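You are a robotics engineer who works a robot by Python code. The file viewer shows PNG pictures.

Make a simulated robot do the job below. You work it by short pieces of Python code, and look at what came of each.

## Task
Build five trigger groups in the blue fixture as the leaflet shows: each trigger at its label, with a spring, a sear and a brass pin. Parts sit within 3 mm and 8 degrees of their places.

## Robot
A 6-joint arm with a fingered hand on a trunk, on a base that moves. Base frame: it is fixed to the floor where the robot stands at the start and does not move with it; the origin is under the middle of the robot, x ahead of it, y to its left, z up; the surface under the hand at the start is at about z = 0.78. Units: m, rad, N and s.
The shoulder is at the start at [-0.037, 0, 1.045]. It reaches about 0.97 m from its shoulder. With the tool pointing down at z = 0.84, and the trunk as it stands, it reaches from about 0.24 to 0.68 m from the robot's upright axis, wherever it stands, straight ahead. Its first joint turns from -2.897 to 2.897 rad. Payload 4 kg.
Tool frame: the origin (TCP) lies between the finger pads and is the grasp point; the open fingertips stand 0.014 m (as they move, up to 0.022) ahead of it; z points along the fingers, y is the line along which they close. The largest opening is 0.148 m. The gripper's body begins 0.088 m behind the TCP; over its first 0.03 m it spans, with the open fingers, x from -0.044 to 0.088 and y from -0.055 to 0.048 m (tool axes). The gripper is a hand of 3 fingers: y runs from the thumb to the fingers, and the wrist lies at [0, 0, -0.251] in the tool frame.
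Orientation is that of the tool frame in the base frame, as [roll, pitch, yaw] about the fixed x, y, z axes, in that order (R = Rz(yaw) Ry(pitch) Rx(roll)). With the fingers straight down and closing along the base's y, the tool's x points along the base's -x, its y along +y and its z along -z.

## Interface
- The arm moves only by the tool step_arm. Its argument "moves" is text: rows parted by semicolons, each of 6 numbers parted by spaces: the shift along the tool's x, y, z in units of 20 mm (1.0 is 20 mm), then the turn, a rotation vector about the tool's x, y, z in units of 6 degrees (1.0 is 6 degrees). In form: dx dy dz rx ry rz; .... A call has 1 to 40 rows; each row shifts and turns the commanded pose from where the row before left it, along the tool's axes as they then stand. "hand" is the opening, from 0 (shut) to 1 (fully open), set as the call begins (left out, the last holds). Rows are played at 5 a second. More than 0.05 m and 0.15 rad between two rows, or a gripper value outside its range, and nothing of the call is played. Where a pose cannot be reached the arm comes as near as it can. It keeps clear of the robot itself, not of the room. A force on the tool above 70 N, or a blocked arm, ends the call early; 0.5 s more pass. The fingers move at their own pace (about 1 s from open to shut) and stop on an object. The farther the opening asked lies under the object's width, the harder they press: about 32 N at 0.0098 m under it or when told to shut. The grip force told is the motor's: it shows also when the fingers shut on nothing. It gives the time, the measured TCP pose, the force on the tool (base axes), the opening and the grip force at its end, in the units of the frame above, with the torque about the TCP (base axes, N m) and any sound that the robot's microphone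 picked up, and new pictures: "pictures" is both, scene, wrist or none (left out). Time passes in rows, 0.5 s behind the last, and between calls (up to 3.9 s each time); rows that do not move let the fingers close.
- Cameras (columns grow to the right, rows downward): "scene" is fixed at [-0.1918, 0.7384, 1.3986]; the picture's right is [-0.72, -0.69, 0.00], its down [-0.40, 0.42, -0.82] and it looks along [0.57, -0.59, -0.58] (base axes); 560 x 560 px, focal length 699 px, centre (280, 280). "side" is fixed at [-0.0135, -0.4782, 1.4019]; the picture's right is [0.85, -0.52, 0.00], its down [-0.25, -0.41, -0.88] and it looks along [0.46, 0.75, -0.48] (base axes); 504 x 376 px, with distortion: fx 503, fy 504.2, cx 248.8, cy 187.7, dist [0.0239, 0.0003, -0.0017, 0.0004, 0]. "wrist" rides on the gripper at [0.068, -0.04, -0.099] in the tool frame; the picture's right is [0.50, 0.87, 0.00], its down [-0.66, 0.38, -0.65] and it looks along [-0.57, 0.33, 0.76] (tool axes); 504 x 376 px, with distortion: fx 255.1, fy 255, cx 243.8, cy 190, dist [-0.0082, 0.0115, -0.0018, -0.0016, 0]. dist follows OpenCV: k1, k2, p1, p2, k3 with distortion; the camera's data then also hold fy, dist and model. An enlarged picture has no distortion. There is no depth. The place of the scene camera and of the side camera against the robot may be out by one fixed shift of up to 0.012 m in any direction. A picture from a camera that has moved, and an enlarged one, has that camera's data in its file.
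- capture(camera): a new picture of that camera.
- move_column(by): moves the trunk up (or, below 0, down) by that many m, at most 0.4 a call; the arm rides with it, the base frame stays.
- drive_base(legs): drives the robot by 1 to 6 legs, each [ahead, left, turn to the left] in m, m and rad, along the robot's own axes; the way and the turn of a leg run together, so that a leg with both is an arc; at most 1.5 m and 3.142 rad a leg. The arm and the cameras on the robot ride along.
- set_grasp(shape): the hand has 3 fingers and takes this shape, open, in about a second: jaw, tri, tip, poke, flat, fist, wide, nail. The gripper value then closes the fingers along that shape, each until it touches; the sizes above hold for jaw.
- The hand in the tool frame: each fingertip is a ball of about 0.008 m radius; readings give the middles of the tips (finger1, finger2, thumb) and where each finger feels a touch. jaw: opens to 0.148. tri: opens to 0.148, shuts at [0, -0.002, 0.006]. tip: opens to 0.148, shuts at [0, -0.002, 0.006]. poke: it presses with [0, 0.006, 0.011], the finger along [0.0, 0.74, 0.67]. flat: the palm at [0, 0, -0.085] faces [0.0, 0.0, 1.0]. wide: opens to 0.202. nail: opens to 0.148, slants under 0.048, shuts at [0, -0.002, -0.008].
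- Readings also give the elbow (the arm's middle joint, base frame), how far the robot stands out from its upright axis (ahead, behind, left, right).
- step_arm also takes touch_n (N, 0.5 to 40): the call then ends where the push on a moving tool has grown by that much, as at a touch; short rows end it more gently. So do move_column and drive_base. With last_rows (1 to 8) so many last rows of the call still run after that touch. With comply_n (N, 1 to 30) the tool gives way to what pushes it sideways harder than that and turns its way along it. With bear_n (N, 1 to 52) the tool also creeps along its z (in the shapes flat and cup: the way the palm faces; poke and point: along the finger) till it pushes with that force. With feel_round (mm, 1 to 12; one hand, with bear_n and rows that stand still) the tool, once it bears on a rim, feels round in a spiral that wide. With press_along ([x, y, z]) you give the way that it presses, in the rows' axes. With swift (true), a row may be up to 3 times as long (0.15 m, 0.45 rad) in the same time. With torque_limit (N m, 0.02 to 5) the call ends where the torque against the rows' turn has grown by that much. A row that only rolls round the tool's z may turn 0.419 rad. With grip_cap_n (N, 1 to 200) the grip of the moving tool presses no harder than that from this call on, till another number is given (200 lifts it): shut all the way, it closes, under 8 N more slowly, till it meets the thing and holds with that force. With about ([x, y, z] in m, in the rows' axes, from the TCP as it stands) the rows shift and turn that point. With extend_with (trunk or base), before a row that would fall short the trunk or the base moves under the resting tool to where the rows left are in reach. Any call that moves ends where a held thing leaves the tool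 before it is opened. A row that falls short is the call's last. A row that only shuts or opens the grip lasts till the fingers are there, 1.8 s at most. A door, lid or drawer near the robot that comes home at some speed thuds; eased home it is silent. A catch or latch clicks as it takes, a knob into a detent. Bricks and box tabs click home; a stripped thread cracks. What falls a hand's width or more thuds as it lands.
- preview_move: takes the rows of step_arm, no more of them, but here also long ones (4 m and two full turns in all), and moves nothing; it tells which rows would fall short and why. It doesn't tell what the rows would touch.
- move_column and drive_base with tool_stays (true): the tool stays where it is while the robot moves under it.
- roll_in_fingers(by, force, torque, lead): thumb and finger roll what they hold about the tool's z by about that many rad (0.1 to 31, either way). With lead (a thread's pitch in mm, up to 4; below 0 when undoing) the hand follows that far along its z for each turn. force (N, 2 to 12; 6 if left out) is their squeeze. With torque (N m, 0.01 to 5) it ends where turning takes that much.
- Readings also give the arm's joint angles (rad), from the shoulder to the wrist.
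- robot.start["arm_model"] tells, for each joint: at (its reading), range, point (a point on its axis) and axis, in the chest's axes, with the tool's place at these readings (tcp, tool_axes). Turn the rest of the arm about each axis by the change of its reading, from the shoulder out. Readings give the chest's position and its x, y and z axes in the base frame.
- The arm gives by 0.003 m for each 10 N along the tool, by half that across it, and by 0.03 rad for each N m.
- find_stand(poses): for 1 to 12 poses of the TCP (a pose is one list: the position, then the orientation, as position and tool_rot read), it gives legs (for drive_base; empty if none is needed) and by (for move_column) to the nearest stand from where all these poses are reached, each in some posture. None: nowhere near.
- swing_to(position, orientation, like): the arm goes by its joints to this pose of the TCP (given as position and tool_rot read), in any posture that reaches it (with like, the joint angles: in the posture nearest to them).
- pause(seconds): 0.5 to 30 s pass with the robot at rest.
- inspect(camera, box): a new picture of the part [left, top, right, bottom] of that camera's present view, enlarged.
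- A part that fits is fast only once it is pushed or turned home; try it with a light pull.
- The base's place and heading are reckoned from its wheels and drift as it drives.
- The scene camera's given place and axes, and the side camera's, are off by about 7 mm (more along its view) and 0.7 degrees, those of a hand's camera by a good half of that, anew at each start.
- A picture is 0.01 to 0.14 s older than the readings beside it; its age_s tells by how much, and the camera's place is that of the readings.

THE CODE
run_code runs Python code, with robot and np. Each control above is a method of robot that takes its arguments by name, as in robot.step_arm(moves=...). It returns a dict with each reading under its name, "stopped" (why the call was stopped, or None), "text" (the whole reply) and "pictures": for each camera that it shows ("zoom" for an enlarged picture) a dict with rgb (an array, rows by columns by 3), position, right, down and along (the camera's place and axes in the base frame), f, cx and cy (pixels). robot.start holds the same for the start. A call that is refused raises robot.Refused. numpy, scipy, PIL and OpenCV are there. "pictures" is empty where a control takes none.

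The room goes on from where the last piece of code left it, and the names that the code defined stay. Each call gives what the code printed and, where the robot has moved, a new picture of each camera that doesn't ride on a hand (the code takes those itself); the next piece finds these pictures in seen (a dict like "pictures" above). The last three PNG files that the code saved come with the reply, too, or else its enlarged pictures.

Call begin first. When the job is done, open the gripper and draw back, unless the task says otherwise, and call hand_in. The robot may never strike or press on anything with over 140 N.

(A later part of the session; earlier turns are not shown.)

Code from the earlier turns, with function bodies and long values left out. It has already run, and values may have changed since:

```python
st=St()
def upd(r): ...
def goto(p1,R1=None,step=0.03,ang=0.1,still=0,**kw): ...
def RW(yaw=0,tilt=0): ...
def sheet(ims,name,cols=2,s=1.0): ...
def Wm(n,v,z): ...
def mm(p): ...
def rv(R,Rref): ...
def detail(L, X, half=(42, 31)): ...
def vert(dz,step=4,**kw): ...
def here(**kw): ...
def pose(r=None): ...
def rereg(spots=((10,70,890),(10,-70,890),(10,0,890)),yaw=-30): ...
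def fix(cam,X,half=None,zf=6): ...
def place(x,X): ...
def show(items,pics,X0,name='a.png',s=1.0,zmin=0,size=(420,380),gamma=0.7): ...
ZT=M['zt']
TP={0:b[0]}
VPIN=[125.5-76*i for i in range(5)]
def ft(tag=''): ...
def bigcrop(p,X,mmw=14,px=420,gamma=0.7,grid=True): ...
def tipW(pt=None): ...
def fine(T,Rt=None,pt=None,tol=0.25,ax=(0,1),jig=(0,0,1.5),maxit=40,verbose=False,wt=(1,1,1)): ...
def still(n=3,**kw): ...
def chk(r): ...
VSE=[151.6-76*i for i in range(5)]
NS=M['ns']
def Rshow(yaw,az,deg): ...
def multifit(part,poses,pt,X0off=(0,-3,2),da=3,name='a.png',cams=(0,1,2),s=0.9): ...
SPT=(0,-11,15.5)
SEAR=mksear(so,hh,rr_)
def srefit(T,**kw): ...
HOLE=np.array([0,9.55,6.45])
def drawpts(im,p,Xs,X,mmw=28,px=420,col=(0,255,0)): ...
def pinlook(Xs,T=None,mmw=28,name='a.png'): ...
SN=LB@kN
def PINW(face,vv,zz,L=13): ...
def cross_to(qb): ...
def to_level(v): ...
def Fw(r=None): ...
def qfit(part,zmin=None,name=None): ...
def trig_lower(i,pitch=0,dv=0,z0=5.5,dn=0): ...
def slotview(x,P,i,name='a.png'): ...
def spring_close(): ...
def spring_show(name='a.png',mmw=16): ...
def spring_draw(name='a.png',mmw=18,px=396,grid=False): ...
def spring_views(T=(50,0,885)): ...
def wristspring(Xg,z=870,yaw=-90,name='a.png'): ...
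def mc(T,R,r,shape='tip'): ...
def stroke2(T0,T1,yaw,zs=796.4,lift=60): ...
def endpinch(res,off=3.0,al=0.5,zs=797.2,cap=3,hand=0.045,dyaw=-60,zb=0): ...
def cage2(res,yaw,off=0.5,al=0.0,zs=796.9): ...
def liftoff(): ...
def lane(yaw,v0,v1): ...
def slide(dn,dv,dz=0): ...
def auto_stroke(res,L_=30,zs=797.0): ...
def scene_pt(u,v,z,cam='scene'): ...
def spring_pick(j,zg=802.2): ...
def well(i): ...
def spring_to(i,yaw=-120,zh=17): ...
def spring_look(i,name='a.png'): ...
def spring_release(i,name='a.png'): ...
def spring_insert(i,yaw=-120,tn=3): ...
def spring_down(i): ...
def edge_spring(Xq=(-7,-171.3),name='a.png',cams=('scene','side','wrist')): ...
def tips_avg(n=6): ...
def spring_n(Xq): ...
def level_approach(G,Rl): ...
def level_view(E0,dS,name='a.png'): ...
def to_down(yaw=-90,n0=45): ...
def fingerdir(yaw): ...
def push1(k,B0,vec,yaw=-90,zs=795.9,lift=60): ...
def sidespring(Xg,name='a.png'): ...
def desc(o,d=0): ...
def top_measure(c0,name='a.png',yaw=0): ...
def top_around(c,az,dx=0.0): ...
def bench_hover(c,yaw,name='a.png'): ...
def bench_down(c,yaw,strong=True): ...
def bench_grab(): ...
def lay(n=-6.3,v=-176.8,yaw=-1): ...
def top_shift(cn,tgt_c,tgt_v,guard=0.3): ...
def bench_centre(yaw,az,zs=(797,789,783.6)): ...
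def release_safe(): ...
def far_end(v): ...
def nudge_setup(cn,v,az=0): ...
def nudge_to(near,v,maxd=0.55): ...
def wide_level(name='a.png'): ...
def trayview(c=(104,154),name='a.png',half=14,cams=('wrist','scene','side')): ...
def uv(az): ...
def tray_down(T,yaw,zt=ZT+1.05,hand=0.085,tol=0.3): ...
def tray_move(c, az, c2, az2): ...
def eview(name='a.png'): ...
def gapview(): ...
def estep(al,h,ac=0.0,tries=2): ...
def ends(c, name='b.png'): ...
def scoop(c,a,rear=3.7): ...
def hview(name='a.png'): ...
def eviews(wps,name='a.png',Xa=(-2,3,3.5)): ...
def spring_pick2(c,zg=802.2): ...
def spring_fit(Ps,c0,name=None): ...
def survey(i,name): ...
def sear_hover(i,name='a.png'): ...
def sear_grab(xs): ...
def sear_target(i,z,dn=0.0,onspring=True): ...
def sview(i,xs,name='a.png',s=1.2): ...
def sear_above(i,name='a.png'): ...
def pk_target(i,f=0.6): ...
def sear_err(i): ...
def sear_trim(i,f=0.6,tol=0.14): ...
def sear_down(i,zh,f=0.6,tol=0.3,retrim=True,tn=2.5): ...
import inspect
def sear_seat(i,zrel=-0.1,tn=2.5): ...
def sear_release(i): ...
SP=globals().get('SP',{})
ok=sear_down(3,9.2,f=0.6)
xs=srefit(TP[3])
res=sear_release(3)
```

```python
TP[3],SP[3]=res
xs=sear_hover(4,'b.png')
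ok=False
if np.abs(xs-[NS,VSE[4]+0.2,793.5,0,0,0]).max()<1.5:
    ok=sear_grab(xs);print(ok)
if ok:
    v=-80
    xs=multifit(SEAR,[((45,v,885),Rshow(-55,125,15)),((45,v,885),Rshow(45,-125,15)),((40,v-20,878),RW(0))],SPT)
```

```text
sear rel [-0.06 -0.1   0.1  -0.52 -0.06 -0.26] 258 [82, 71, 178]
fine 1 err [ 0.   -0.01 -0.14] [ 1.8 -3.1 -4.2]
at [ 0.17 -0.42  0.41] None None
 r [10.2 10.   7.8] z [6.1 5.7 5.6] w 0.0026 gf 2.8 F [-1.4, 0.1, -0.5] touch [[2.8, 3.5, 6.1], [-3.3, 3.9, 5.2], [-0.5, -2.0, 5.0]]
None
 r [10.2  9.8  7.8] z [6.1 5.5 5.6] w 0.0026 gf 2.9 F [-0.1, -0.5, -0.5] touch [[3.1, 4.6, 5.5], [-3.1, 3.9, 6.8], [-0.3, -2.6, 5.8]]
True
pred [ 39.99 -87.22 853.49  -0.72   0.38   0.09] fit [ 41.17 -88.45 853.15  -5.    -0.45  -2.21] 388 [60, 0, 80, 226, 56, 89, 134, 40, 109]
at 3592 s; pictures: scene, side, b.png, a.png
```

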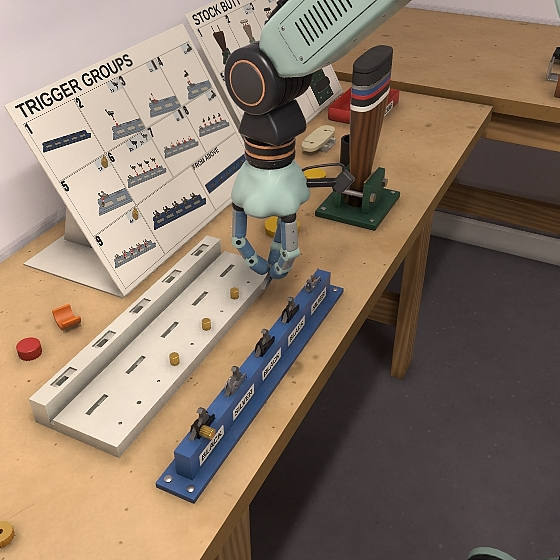

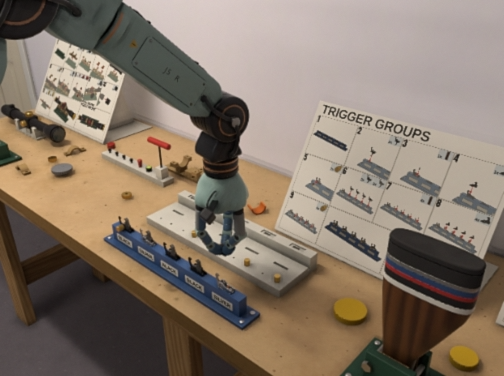

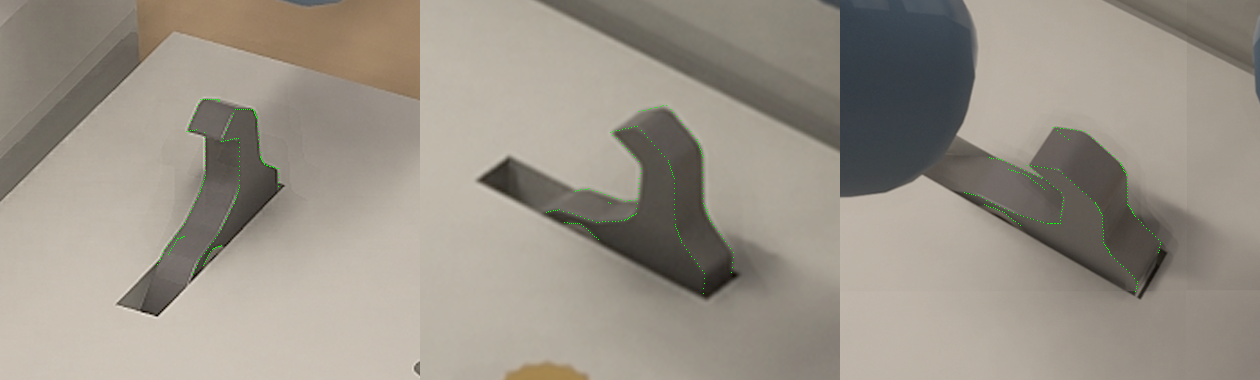

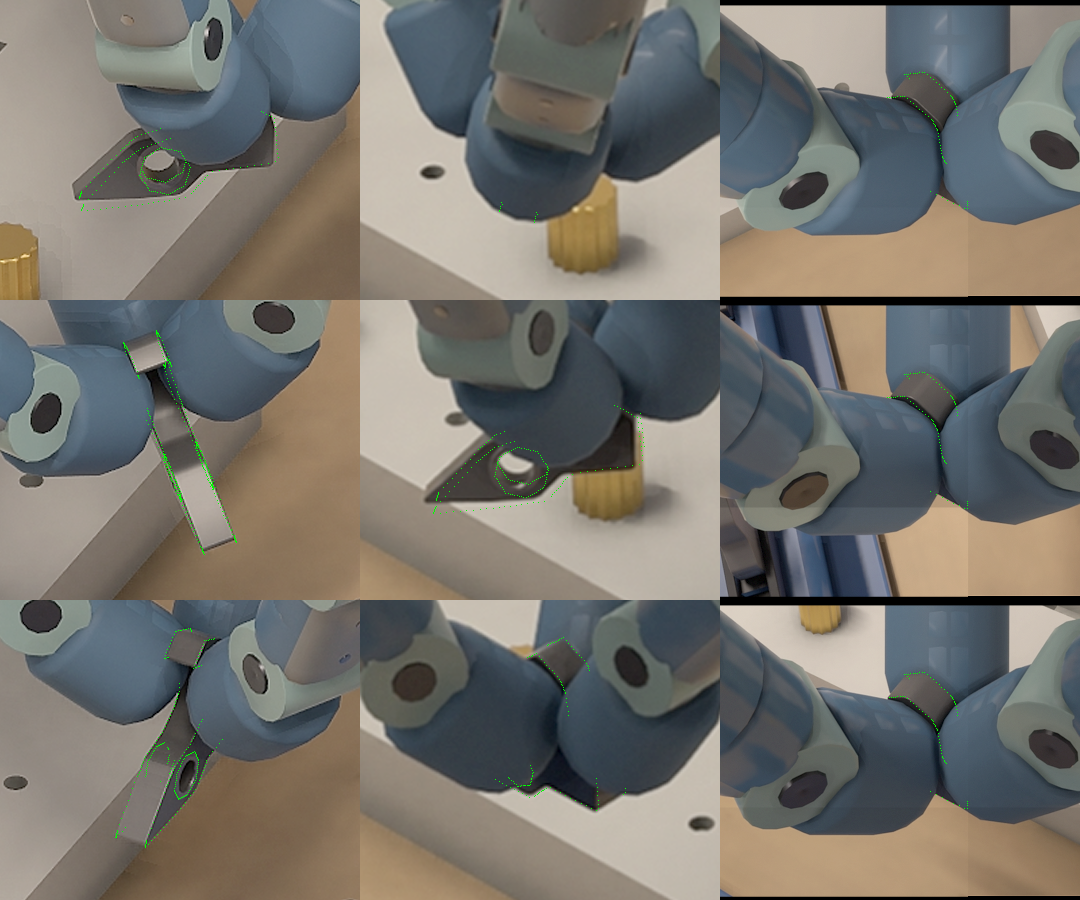

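```python
ft();xs=srefit(TP[4]);xs=srefit(TP[4])
chk(goto(Wm(40,-120,878),RW(0),step=0.006,still=2));xs=srefit(TP[4]);ft()
show([(SEAR,xs)],st.P,place(xs,np.array([0,-3,2.])),'a.png',1.2)
```

```text
r [10.2  9.8  7.8] z [8.1 5.5 5.6] w 0.0014 gf 2.8 F [0.0, -0.1, -0.7] touch [[3.6, 3.7, 6.1], [-2.9, 3.7, 5.7], [0.3, -1.5, 5.8]]
pred [ 41.17 -88.45 853.15  -5.    -0.45  -2.2 ] fit [ 41.04 -88.07 853.38  -3.52  -0.43  -1.65] 200 [131, 36, 106] hole-rel [41.01 46.69 24.23] pocket [  40.67 -101.23  852.78]
pred [ 41.04 -88.07 853.37  -3.52  -0.43  -1.65] fit [ 41.03 -87.99 853.4   -3.27  -0.42  -1.53] 204 [132, 35, 108] hole-rel [41.   46.77 24.25] pocket [  40.69 -101.15  852.75]
pred [  41.02 -108.73  855.12   -3.05   -0.92   -1.65] fit [  41.27 -108.81  855.09   -3.07   -1.22   -2.4 ] 202 [135, 34, 104] hole-rel [41.24 25.95 25.94] pocket [  40.74 -121.96  854.38]
 r [10.2  9.8  7.8] z [8.1 5.5 5.6] w 0.0014 gf 2.9 F [0.0, 0.0, 0.9] touch [[3.0, 4.1, 6.1], [-2.9, 3.4, 6.2], [0.2, -0.8, 6.7]]
at 3593 s; pictures: scene, side, a.png
```

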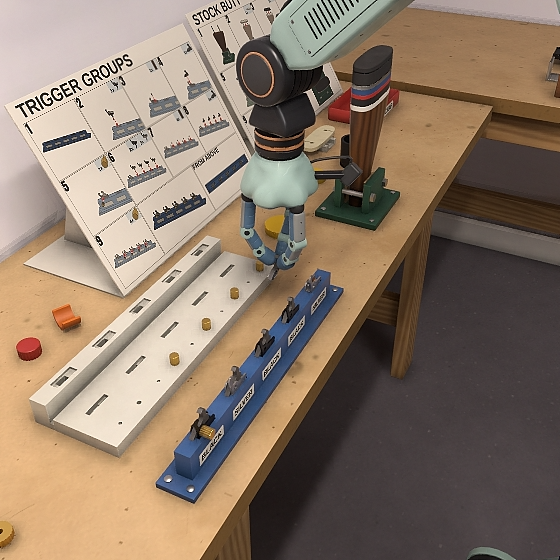

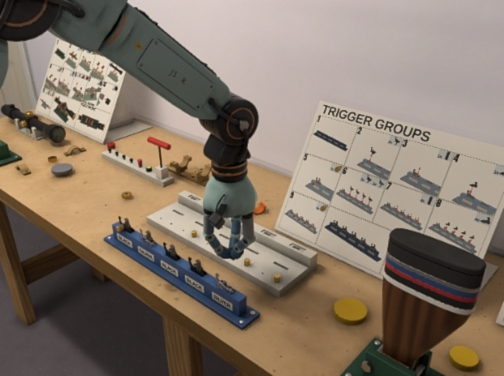

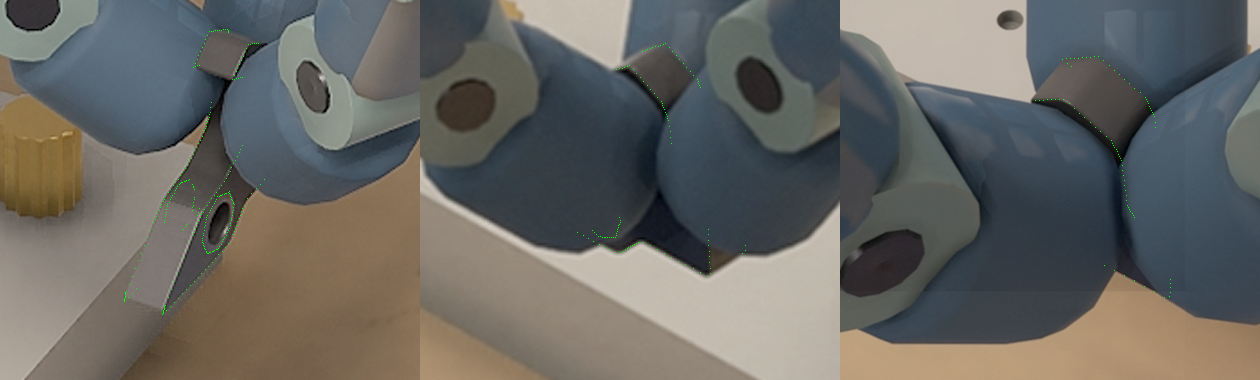

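```python
v=-60
xs=multifit(SEAR,[((45,v,885),Rshow(-55,125,15)),((45,v,885),Rshow(45,-125,15)),((40,v-30,878),RW(0))],SPT);ft()
```

```text
pred [ 41.13 -78.47 853.9   -3.76  -0.72  -2.02] fit [ 41.18 -78.58 853.73  -3.31  -0.41  -0.81] 497 [104, 6, 99, 208, 82, 109, 136, 38, 106]
 r [10.2  9.8  7.8] z [6.3 5.5 5.6] w 0.0027 gf 2.7 F [-0.2, 0.5, -0.1] touch [[2.9, 3.0, 6.3], [-3.1, 3.8, 5.7], [0.2, -2.9, 6.2]]
at 3606 s; pictures: scene, side, a.png
```

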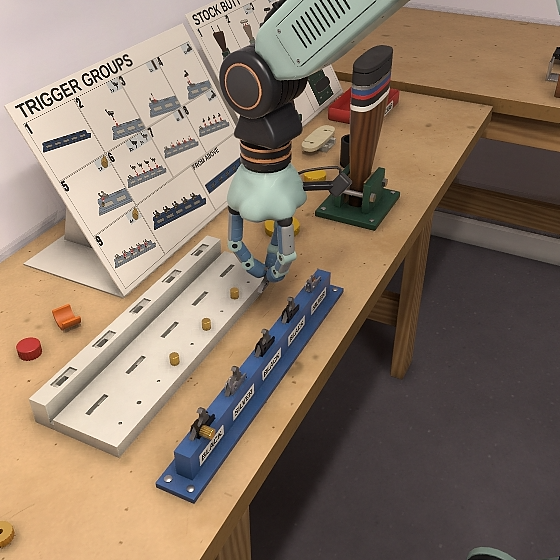

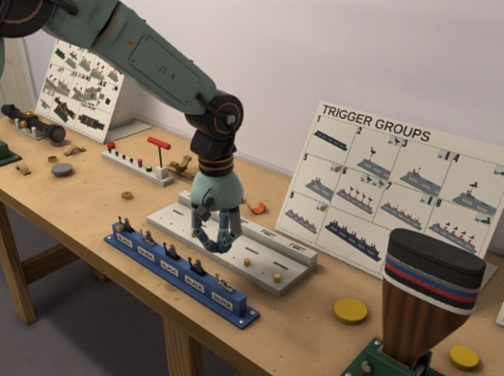

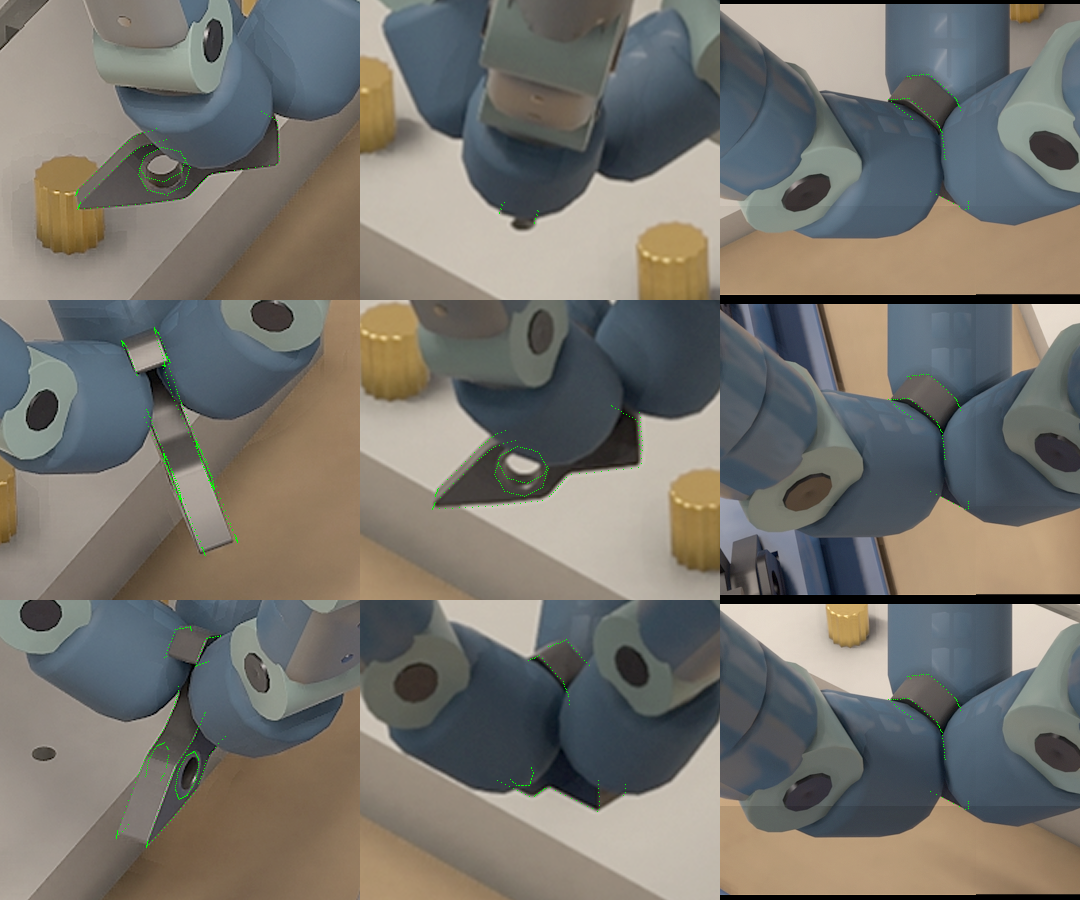

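```python
xs=sear_above(4);print(*sear_err(4))
```

```text
pred [   2.05 -135.38  864.04   -0.4    -0.51    0.29] fit [   1.75 -135.76  864.5    -0.8    -0.51    0.  ] 206 [141, 34, 107] hole-rel [ 1.72 -1.   35.35] pocket [   1.77 -148.88  863.28]
err [-1.07  0.83 -1.7   0.23  0.28  0.11]
err [ 0.05 -0.41 -1.8   0.24  0.28  0.11]
None
pred [   0.66 -134.49  844.42   -0.87   -0.47   -0.03] fit [   0.58 -134.07  844.23   -1.1     0.73   -0.13] 182 [110, 29, 101] hole-rel [ 0.55  0.69 15.08] pocket [   0.54 -147.2   843.08]
 r [8.9 9.8 7.8] z [5.8 5.5 5.6] w 0.0015 gf 3.1 F [0.2, 0.0, -0.3] touch [[1.5, 3.1, 5.7], [-3.1, 4.0, 6.1], [-0.3, -1.4, 5.9]]
hole [ 0.55  0.69 15.08] pocket-spring [ 0.06  0.34 10.75] rot [-0.5  0.9 -0.3]
at 3612 s; pictures: scene, side, a.png
```

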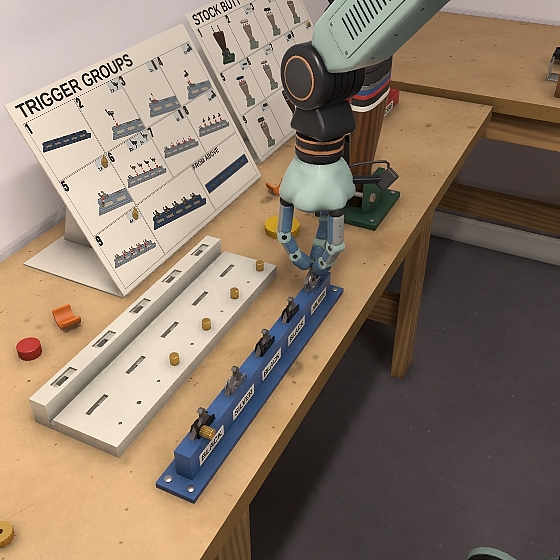

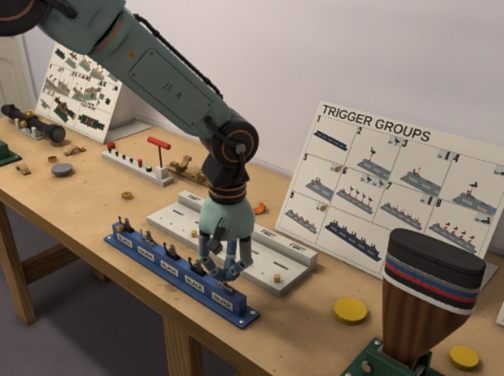

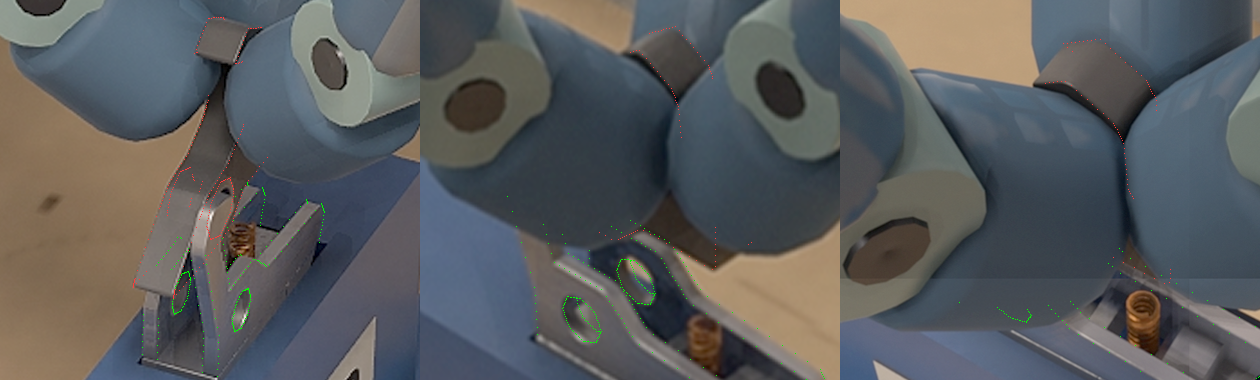

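```python
sear_trim(4,0.6);print(*sear_err(4))
xs=srefit(TP[4]);print(*sear_err(4))
ok=sear_down(4,12.3,f=0.6);print(ok)
xs=srefit(TP[4]);print(*sear_err(4));sview(4,xs)
```

```text
trim: not converged
hole [-0.04  0.13 14.78] pocket-spring [-0.52 -0.23 10.57] rot [-1.   0.3 -0.3]
pred [   0.06 -134.62  843.84   -1.61    0.09   -0.18] fit [   0.06 -134.5   843.53   -1.91    0.34    0.24] 165 [104, 27, 102] hole-rel [ 0.02  0.26 14.39] pocket [   0.1  -147.64  842.57]
hole [ 0.02  0.26 14.39] pocket-spring [-0.37 -0.1  10.25] rot [-1.3  0.5  0.1]
hole [ 0.17  0.17 13.18] pocket-spring [-0.21 -0.19  9.07] rot [-1.4  0.6  0.1] [0. 0. 0.] 
hole [ 0.21  0.19 13.17] pocket-spring [-0.17 -0.17  9.06] rot [-1.4  0.6  0.2] [ 0.2 -0.2 -0.2] 
hole [ 0.17  0.26 11.68] pocket-spring [-0.22 -0.11  7.57] rot [-1.4  0.6  0.1] [-1.  -0.2  0. ] 
hole [ 0.28  0.21 10.48] pocket-spring [-0.1  -0.15  6.36] rot [-1.4  0.6  0.2] [ 0.9  1.2 -1. ] 
hole [0.26 0.23 9.46] pocket-spring [-0.11 -0.13  5.35] rot [-1.4  0.6  0.2] [ 0.1 -0.7 -0.6] 
hole [0.16 0.28 8.52] pocket-spring [-0.21 -0.08  4.41] rot [-1.4  0.6  0.2] [-0.5 -0.   0.6] 
hole [0.02 0.21 7.63] pocket-spring [-0.37 -0.15  3.52] rot [-1.4  0.6  0.1] [ 0.9  0.7 -0.4] 
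hole [0.01 0.21 6.65] pocket-spring [-0.37 -0.15  2.54] rot [-1.4  0.6  0.2] [ 0.2  0.4 -0.7] 
hole [0.13 0.26 5.39] pocket-spring [-0.25 -0.1   1.29] rot [-1.4  0.5  0.1] [ 0.1 -0.3  0.3] 
True
pred [   0.17 -134.51  834.53   -2.05    0.33    0.28] fit [   0.11 -134.45  834.67   -1.6     0.4     0.1 ] 159 [95, 28, 101] hole-rel [0.08 0.31 5.52] pocket [   0.13 -147.58  833.63]
hole [0.08 0.31 5.52] pocket-spring [-0.35 -0.04  1.31] rot [-1.   0.6 -0. ]
at 3623 s; pictures: scene, side, a.png
```

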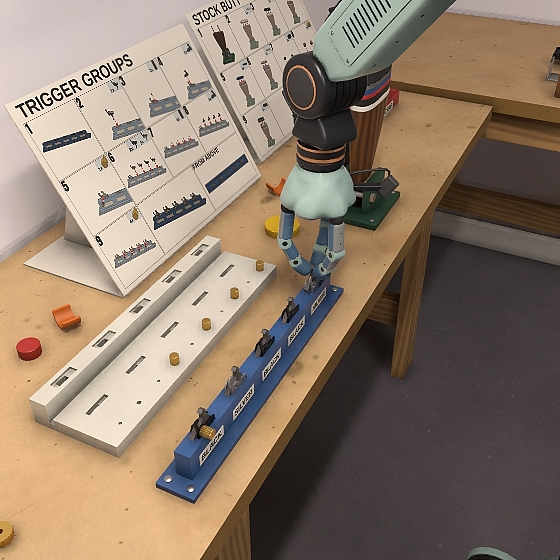

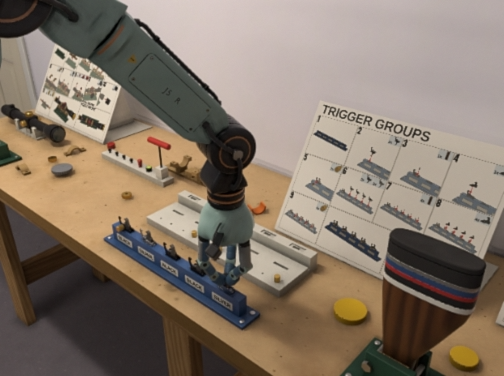

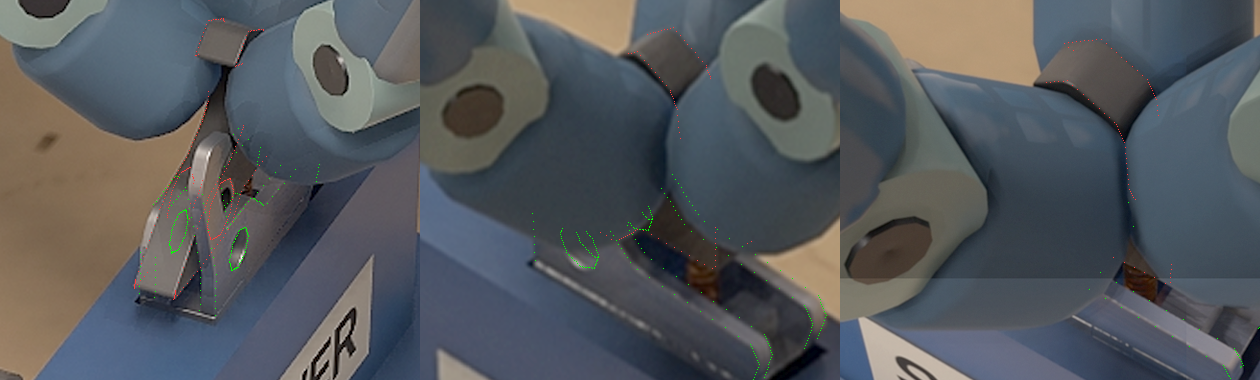

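```python
ok=sear_down(4,9.2,f=0.7,tol=0.33);print(ok)
if ok:
    print(sear_seat(4))
xs=srefit(TP[4]);print(*sear_err(4));ft();sview(4,xs)
```

```text
hole [0.04 0.45 4.55] pocket-spring [-0.39  0.09  0.35] rot [-1.   0.6 -0. ] [ 0.2 -0.9 -0.2] 
hole [-0.09  0.31  3.71] pocket-spring [-0.52 -0.04 -0.5 ] rot [-1.   0.7 -0.1] [-0.2 -0.   0.4] 
trim: not converged
  trimmed hole [0.46 0.33 3.91] pocket-spring [ 0.05  0.02 -0.74] rot [ 0.9 -0.5 -0.1]
hole [0.38 0.3  2.97] pocket-spring [-0.03 -0.02 -1.68] rot [ 0.9 -0.5 -0.1] [-0.1 -0.5 -1.1] 
True
  trimmed hole [-0.15  0.03  2.7 ] pocket-spring [-0.46 -0.3  -1.74] rot [0.  0.2 0.4]
hole [-0.   -0.19  1.46] pocket-spring [-0.31 -0.53 -2.98] rot [0.  0.2 0.4] [-0.1  0.2 -0.3] 
hole [ 0.02 -0.17  0.41] pocket-spring [-0.29 -0.5  -4.03] rot [0.  0.2 0.4] [-0.   0.6  0.7] 
hole [-0.09 -0.12 -0.1 ] pocket-spring [-0.4  -0.46 -4.54] rot [0.  0.2 0.4] [ 0.7  0.1 -0.2] 
True
pred [  -0.05 -134.88  829.04   -0.58   -0.02    0.57] fit [  -0.21 -134.73  829.2    -0.33    0.4     0.77] 143 [73, 22, 88] hole-rel [-0.24  0.03  0.05] pocket [  -0.04 -147.84  827.88]
hole [-0.24  0.03  0.05] pocket-spring [-0.51 -0.3  -4.45] rot [0.3 0.6 0.6]
 r [8.9 9.8 7.8] z [5.8 5.5 5.6] w 0.0016 gf 3.4 F [0.6, 0.3, -0.2] touch [[1.8, 2.6, 6.3], [-3.3, 3.3, 6.2], [0.3, -0.4, 5.6]]
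at 3635 s; pictures: scene, side, a.png
```

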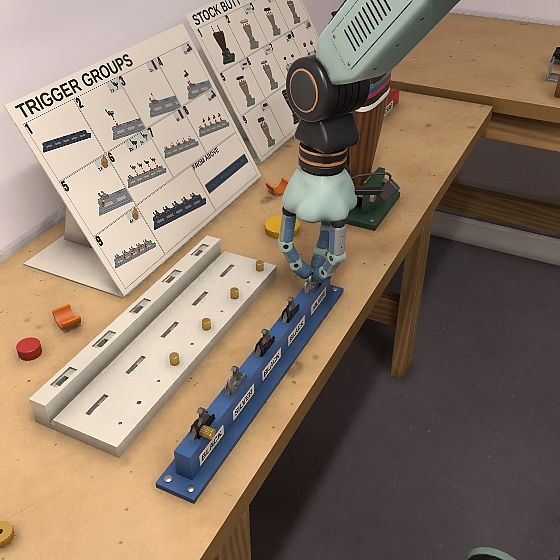

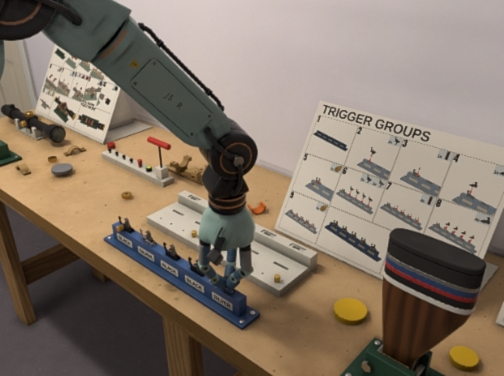

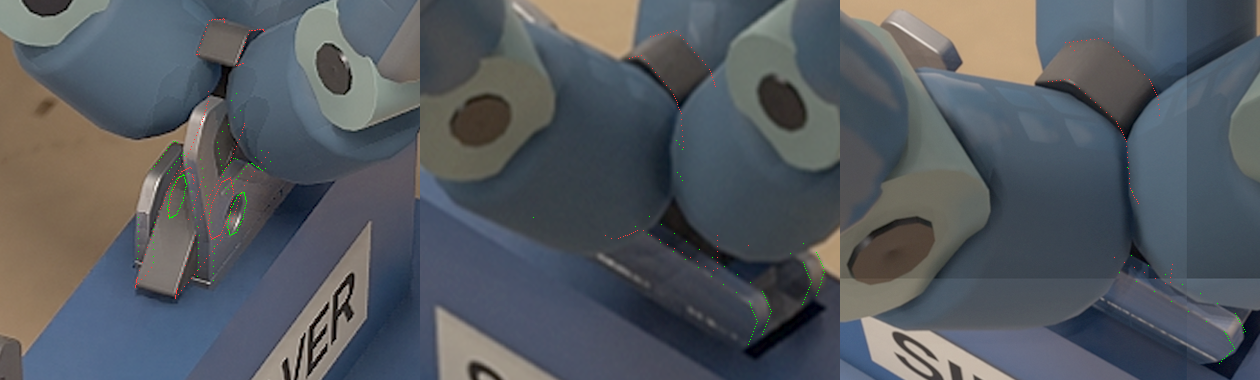

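```python
res=sear_release(4)
```

```text
r [14.9 13.7 14.6] z [5.6 6.  5.7] w 0.0122 gf 0.1 F [0.6, 0.6, 0.8] touch None
None
trigger rel [ 0.19 -0.24  0.31 -0.68  0.11 -0.72]
sear hole rel [-0.29 -0.58 -0.61] [-3.01 -0.32  1.39]
at 3647 s; pictures: scene, side, a.png
```

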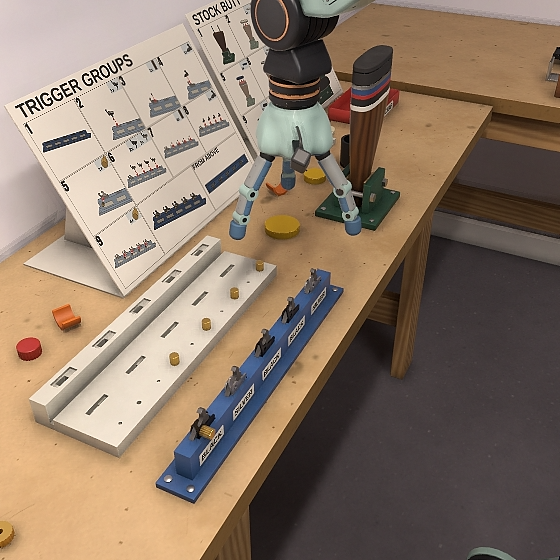

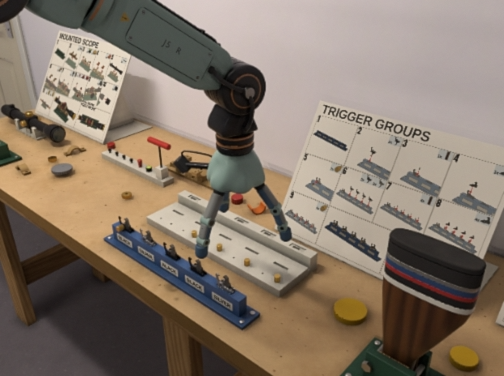

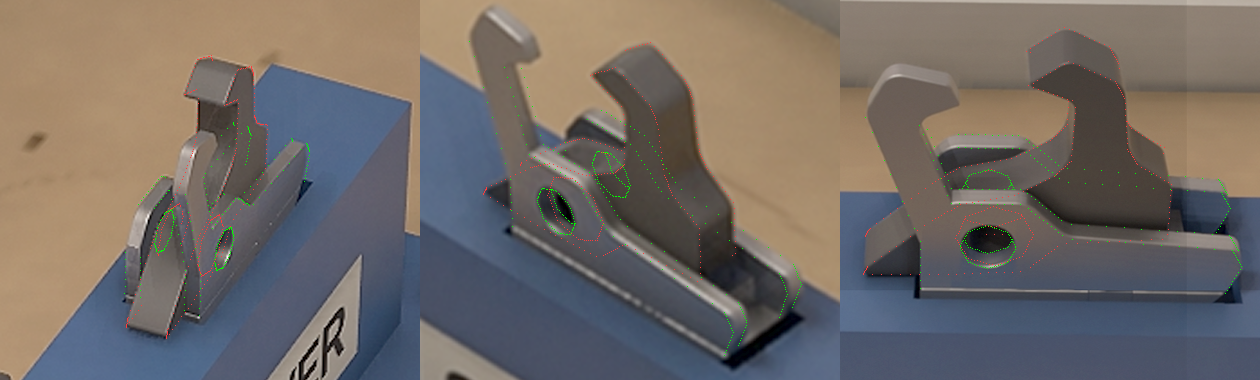

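```python
TP[4],SP[4]=res
chk(goto(Wm(-50,0,950),RW(-30),ang=0.12,step=0.02,hand=0.5))
r=upd(robot.drive_base(legs=[[-0.09,0,0]]));print(r['text'][:900])
```

```text
clock: 3650.5
position: [0.1398, 0.2387, 0.9526]
tool_rot: [3.137, 0.001, 2.907]
force: [-0.1, -0.1, 0.0]
torque: [0.01, -0.02, 0.0]
width: 0.0742
gripper_force: 0.1
shape: tip
fingertips: [[0.0386, 0.022, 0.0058], [-0.0382, 0.0221, 0.0063], [-0.0007, -0.0452, 0.0056]]
joint angles: [0.0, 0.073, 0.0, 2.021, 0.003, 0.86, -1.026]
elbow: [-0.1342, 0.1475, 1.4017]
trunk travel left (down, up): [-0.196, 0.12]
robot x, y, heading: [-0.2195, 0.1191, 0.311]
stands out: [0.459, 0.31, 0.336, 0.26]
chest position: [-0.2878, 0.1001, 1.0504]
chest axes: [[0.9364, 0.3013, -0.1798], [-0.3063, 0.9519, 0.0], [0.1711, 0.0551, 0.9837]]
at 3650 s; pictures: scene, side
```

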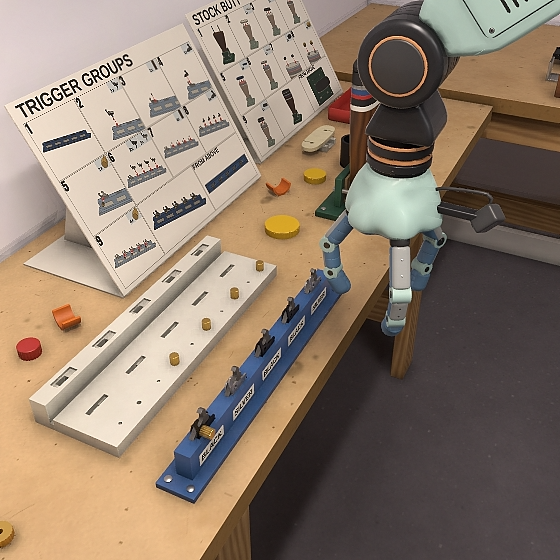

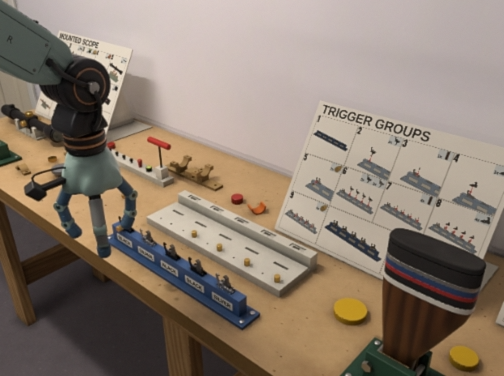

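```python
chk(goto(Wm(0,50,940),RW(-30),step=0.02))
rereg(spots=((10,50,895),(10,-70,895),(10,0,895)))
print(here())
chk(goto(Wm(60,VPIN[1],920),RW(-90),ang=0.12,step=0.02))
r=upd(robot.set_grasp(shape='nail'));still(6,hand=0.125);ft()
chk(goto(Wm(101,VPIN[1],850),RW(-90),step=0.01,still=2));x=here();print(x)
Xs=np.array([101,VPIN[1],ZT+12]);Ps=[fix('scene',Xs),fix('side',Xs),detail(st.L,Xs)]
ims=[bigcrop(p,Xs,40,420,grid=False) for p in Ps]
t=np.linspace(0,2*np.pi,40,endpoint=False)
for im,p in zip(ims,Ps):
    for z in (0,12): drawpts(im,p,Xs,np.array([[101+6*np.cos(a),VPIN[1]+6*np.sin(a),ZT+z] for a in t]),40)
sheet(ims,'a.png',3)
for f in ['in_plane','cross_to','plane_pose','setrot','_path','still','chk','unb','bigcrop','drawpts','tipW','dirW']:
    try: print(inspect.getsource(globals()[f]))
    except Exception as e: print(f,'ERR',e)
print(PINW if 'PINW' in globals() else None, SN)
```

```text
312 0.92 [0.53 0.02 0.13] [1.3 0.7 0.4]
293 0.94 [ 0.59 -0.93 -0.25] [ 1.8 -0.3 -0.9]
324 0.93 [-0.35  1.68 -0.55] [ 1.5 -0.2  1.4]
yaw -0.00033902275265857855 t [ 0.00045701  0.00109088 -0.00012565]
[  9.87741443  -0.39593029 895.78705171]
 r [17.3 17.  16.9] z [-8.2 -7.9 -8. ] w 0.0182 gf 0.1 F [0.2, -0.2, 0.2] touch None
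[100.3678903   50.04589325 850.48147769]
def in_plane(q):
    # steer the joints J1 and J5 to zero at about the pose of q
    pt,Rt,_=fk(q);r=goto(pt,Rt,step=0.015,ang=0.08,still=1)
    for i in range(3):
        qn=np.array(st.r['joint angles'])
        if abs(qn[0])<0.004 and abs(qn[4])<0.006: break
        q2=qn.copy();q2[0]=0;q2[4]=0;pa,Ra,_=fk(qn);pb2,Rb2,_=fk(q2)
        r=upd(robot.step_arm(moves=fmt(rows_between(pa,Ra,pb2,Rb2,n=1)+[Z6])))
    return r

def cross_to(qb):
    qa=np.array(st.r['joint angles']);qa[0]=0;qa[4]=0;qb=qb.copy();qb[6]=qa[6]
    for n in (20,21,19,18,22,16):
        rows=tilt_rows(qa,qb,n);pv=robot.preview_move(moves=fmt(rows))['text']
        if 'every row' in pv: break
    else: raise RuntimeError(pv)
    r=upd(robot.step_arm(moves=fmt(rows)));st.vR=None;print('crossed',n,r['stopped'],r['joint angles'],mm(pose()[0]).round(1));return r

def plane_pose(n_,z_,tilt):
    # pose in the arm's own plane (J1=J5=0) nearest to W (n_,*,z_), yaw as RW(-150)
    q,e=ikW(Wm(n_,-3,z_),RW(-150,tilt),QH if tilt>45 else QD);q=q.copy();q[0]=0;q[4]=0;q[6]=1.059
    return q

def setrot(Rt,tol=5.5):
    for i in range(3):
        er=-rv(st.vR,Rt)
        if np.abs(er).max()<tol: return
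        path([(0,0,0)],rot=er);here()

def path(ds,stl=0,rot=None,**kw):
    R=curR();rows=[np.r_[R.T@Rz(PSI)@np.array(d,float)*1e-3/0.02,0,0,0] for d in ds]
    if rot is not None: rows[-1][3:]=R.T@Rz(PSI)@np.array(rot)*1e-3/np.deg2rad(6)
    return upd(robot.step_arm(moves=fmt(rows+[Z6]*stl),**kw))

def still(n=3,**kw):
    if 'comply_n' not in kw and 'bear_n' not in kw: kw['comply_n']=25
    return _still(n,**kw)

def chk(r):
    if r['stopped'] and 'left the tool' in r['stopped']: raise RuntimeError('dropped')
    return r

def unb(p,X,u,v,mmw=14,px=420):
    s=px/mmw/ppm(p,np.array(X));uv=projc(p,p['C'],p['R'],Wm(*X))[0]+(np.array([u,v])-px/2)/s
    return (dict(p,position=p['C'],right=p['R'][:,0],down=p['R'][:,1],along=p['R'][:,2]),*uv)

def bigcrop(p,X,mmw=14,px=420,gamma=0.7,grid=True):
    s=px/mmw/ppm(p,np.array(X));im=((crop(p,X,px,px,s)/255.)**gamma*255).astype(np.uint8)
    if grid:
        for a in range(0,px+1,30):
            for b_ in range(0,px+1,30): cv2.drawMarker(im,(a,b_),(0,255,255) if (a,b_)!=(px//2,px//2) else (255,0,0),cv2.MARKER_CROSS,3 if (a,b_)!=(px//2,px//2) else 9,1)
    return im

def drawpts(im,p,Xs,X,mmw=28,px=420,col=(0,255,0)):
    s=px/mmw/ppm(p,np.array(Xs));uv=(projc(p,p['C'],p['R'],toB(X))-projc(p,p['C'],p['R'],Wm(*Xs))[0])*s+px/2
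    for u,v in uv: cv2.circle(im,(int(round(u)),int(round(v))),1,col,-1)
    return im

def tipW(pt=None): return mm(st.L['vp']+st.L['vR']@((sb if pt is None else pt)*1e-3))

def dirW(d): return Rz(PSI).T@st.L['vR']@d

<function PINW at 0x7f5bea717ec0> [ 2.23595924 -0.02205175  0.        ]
at 3665 s; pictures: scene, side, a.png
```

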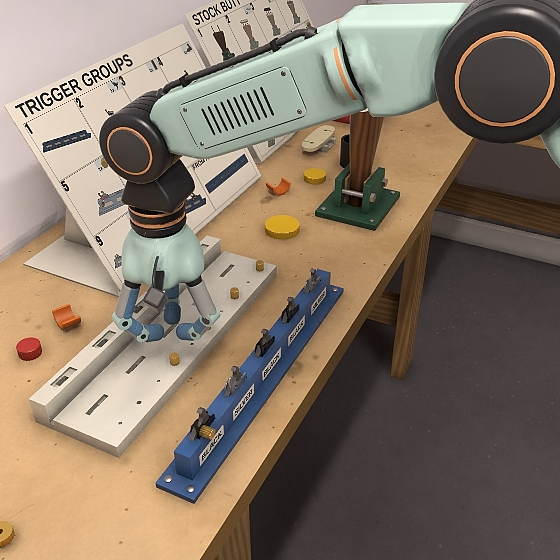

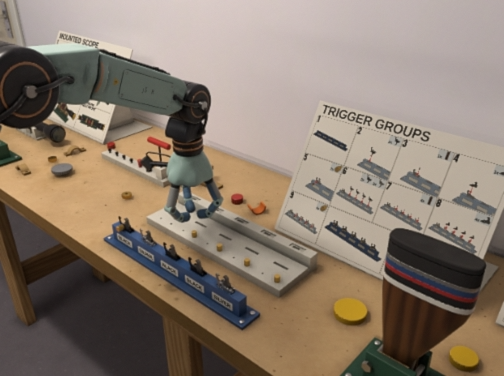

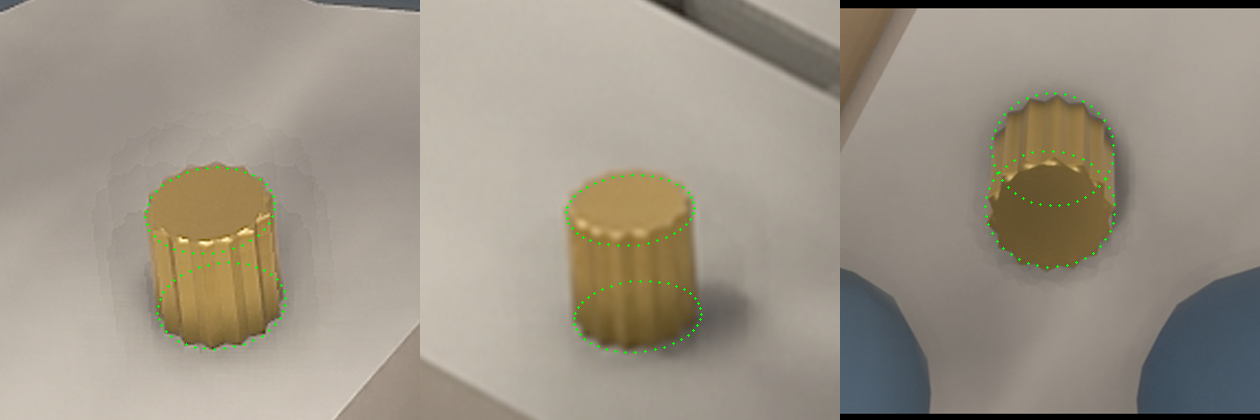

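```python
def pin_grab(i):
    T=np.array([101,VPIN[i],799.6])
    chk(goto(Wm(101,VPIN[i],826),RW(-90),step=0.006,touch_n=4,still=1))
    x=fine(T+[0,0,18],RW(-90),None,0.35,ax=(0,1),maxit=10)
    r=chk(vert(round(T[2]-x[2])+1,step=2,touch_n=3,stl=2));x=here()
    for k in range(3):
        if x[2]>T[2]+0.5 and not r['stopped']: r=vert(-0.7,touch_n=3,stl=2);x=here()
    print('at',(x-T).round(2),r['stopped'],r.get('touch'),Fw())
    if r['stopped'] or np.abs(x-T).max()>1.0: return False
    still(10,hand=0.0,grip_cap_n=5);ft()
    r=chk(vert(16,step=1.5,touch_n=5,stl=1));print(r['stopped'],Fw())
    if r['stopped']: return False
    r=chk(vert(36,step=4,stl=2));ft();here();return True
ok=pin_grab(1);print(ok)
pb=np.array([-0.6,-0.5,16.2]);pd=np.array([0,0,1.])
pinlook(tipW(pb)+[0,0,8],mmw=40)
```

```text
fine 9 err [-0.3   0.14  0.06] [ 3.2  1.3 -2.5]
at [ 0.13  0.27 -0.12] None None [0.  0.  0.3]
 r [12.2 12.1 11.8] z [-9.  -9.5 -9.7] w 0.0093 gf 5.2 F [-0.1, 0.3, 0.0] touch [[5.0, 2.8, -9.2], [-5.0, 2.7, -8.7], [-0.4, -5.7, -7.6]]
None [-0.4  0.2  0.3]
 r [12.2 12.1 11.8] z [-9.  -9.5 -9.7] w 0.0093 gf 5.0 F [0.3, 0.5, -0.6] touch [[4.9, 3.9, -8.5], [-5.0, 3.0, -8.6], [0.8, -6.3, -9.1]]
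True
at 3687 s; pictures: scene, side, a.png
```

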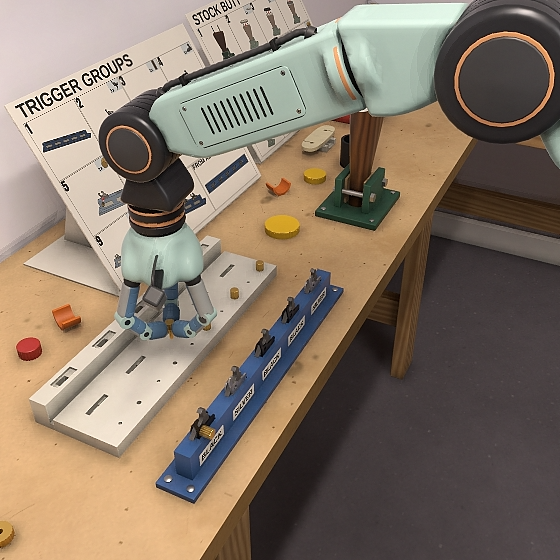

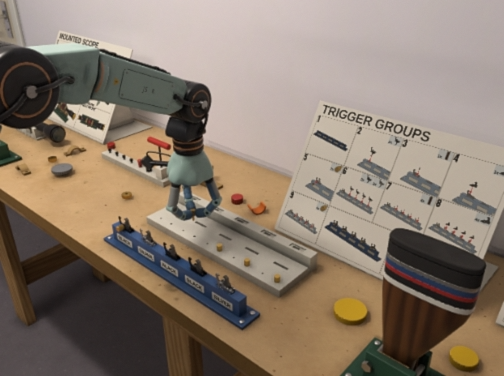

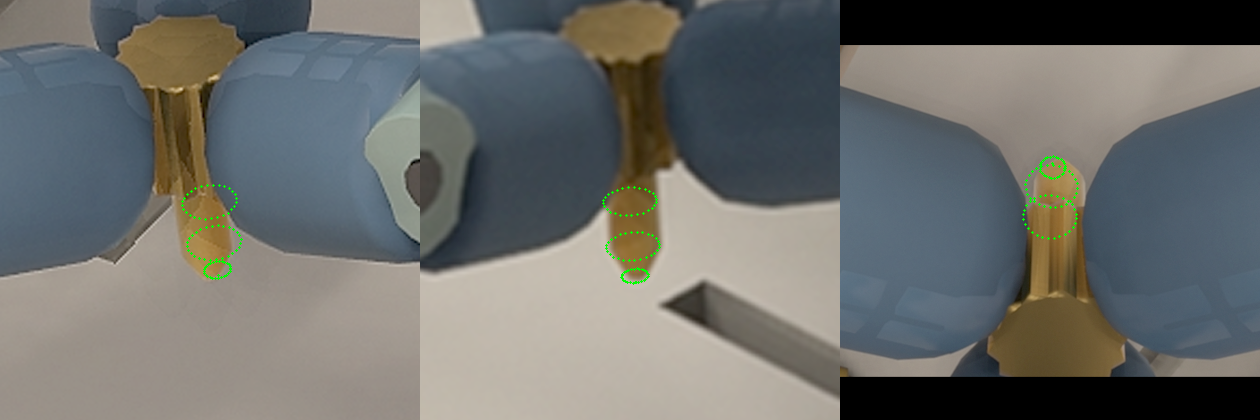

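```python
def pin_level(i):
    x=mm(pose()[0]);chk(goto(Wm(70,x[1]*0.7,925),RW(-120),step=0.012,ang=0.06))
    H=place(TP[i],HOLE);r=to_level(H[1]);ft()
    chk(goto(Wm(-42,H[1],850),RW(-150,90),step=0.008,touch_n=None or 6));chk(goto(Wm(-42,H[1],833),RW(-150,90),step=0.005,touch_n=5,still=2));x=here();print(x.round(2),rv(st.vR,RW(-150,90)).round(1));ft()
    pinlook(tipW(pb)+[-4,0,0],TP[i],mmw=28)
pin_level(1)
```

```text
crossed 20 None [0.003, 0.623, 0.0, 2.494, -0.003, -1.724, 1.056] [-29.6  -2.3 929.8]
 r [12.2 12.1 10.8] z [-9.  -9.5 -8.6] w 0.0092 gf 4.9 F [0.0, -0.3, -0.6] touch [[4.9, 3.8, -9.0], [-5.1, 3.0, -8.7], [-0.1, -5.6, -8.5]]
[-43.29  82.64 831.57] [ 0.3  3.1 -3.4]
 r [12.2 11.6 10.8] z [-9.  -9.8 -8.6] w 0.0091 gf 5.2 F [-0.3, 0.1, -0.6] touch [[4.5, 3.7, -8.7], [-5.1, 3.7, -9.5], [0.9, -4.5, -9.3]]
at 3702 s; pictures: scene, side, a.png
```

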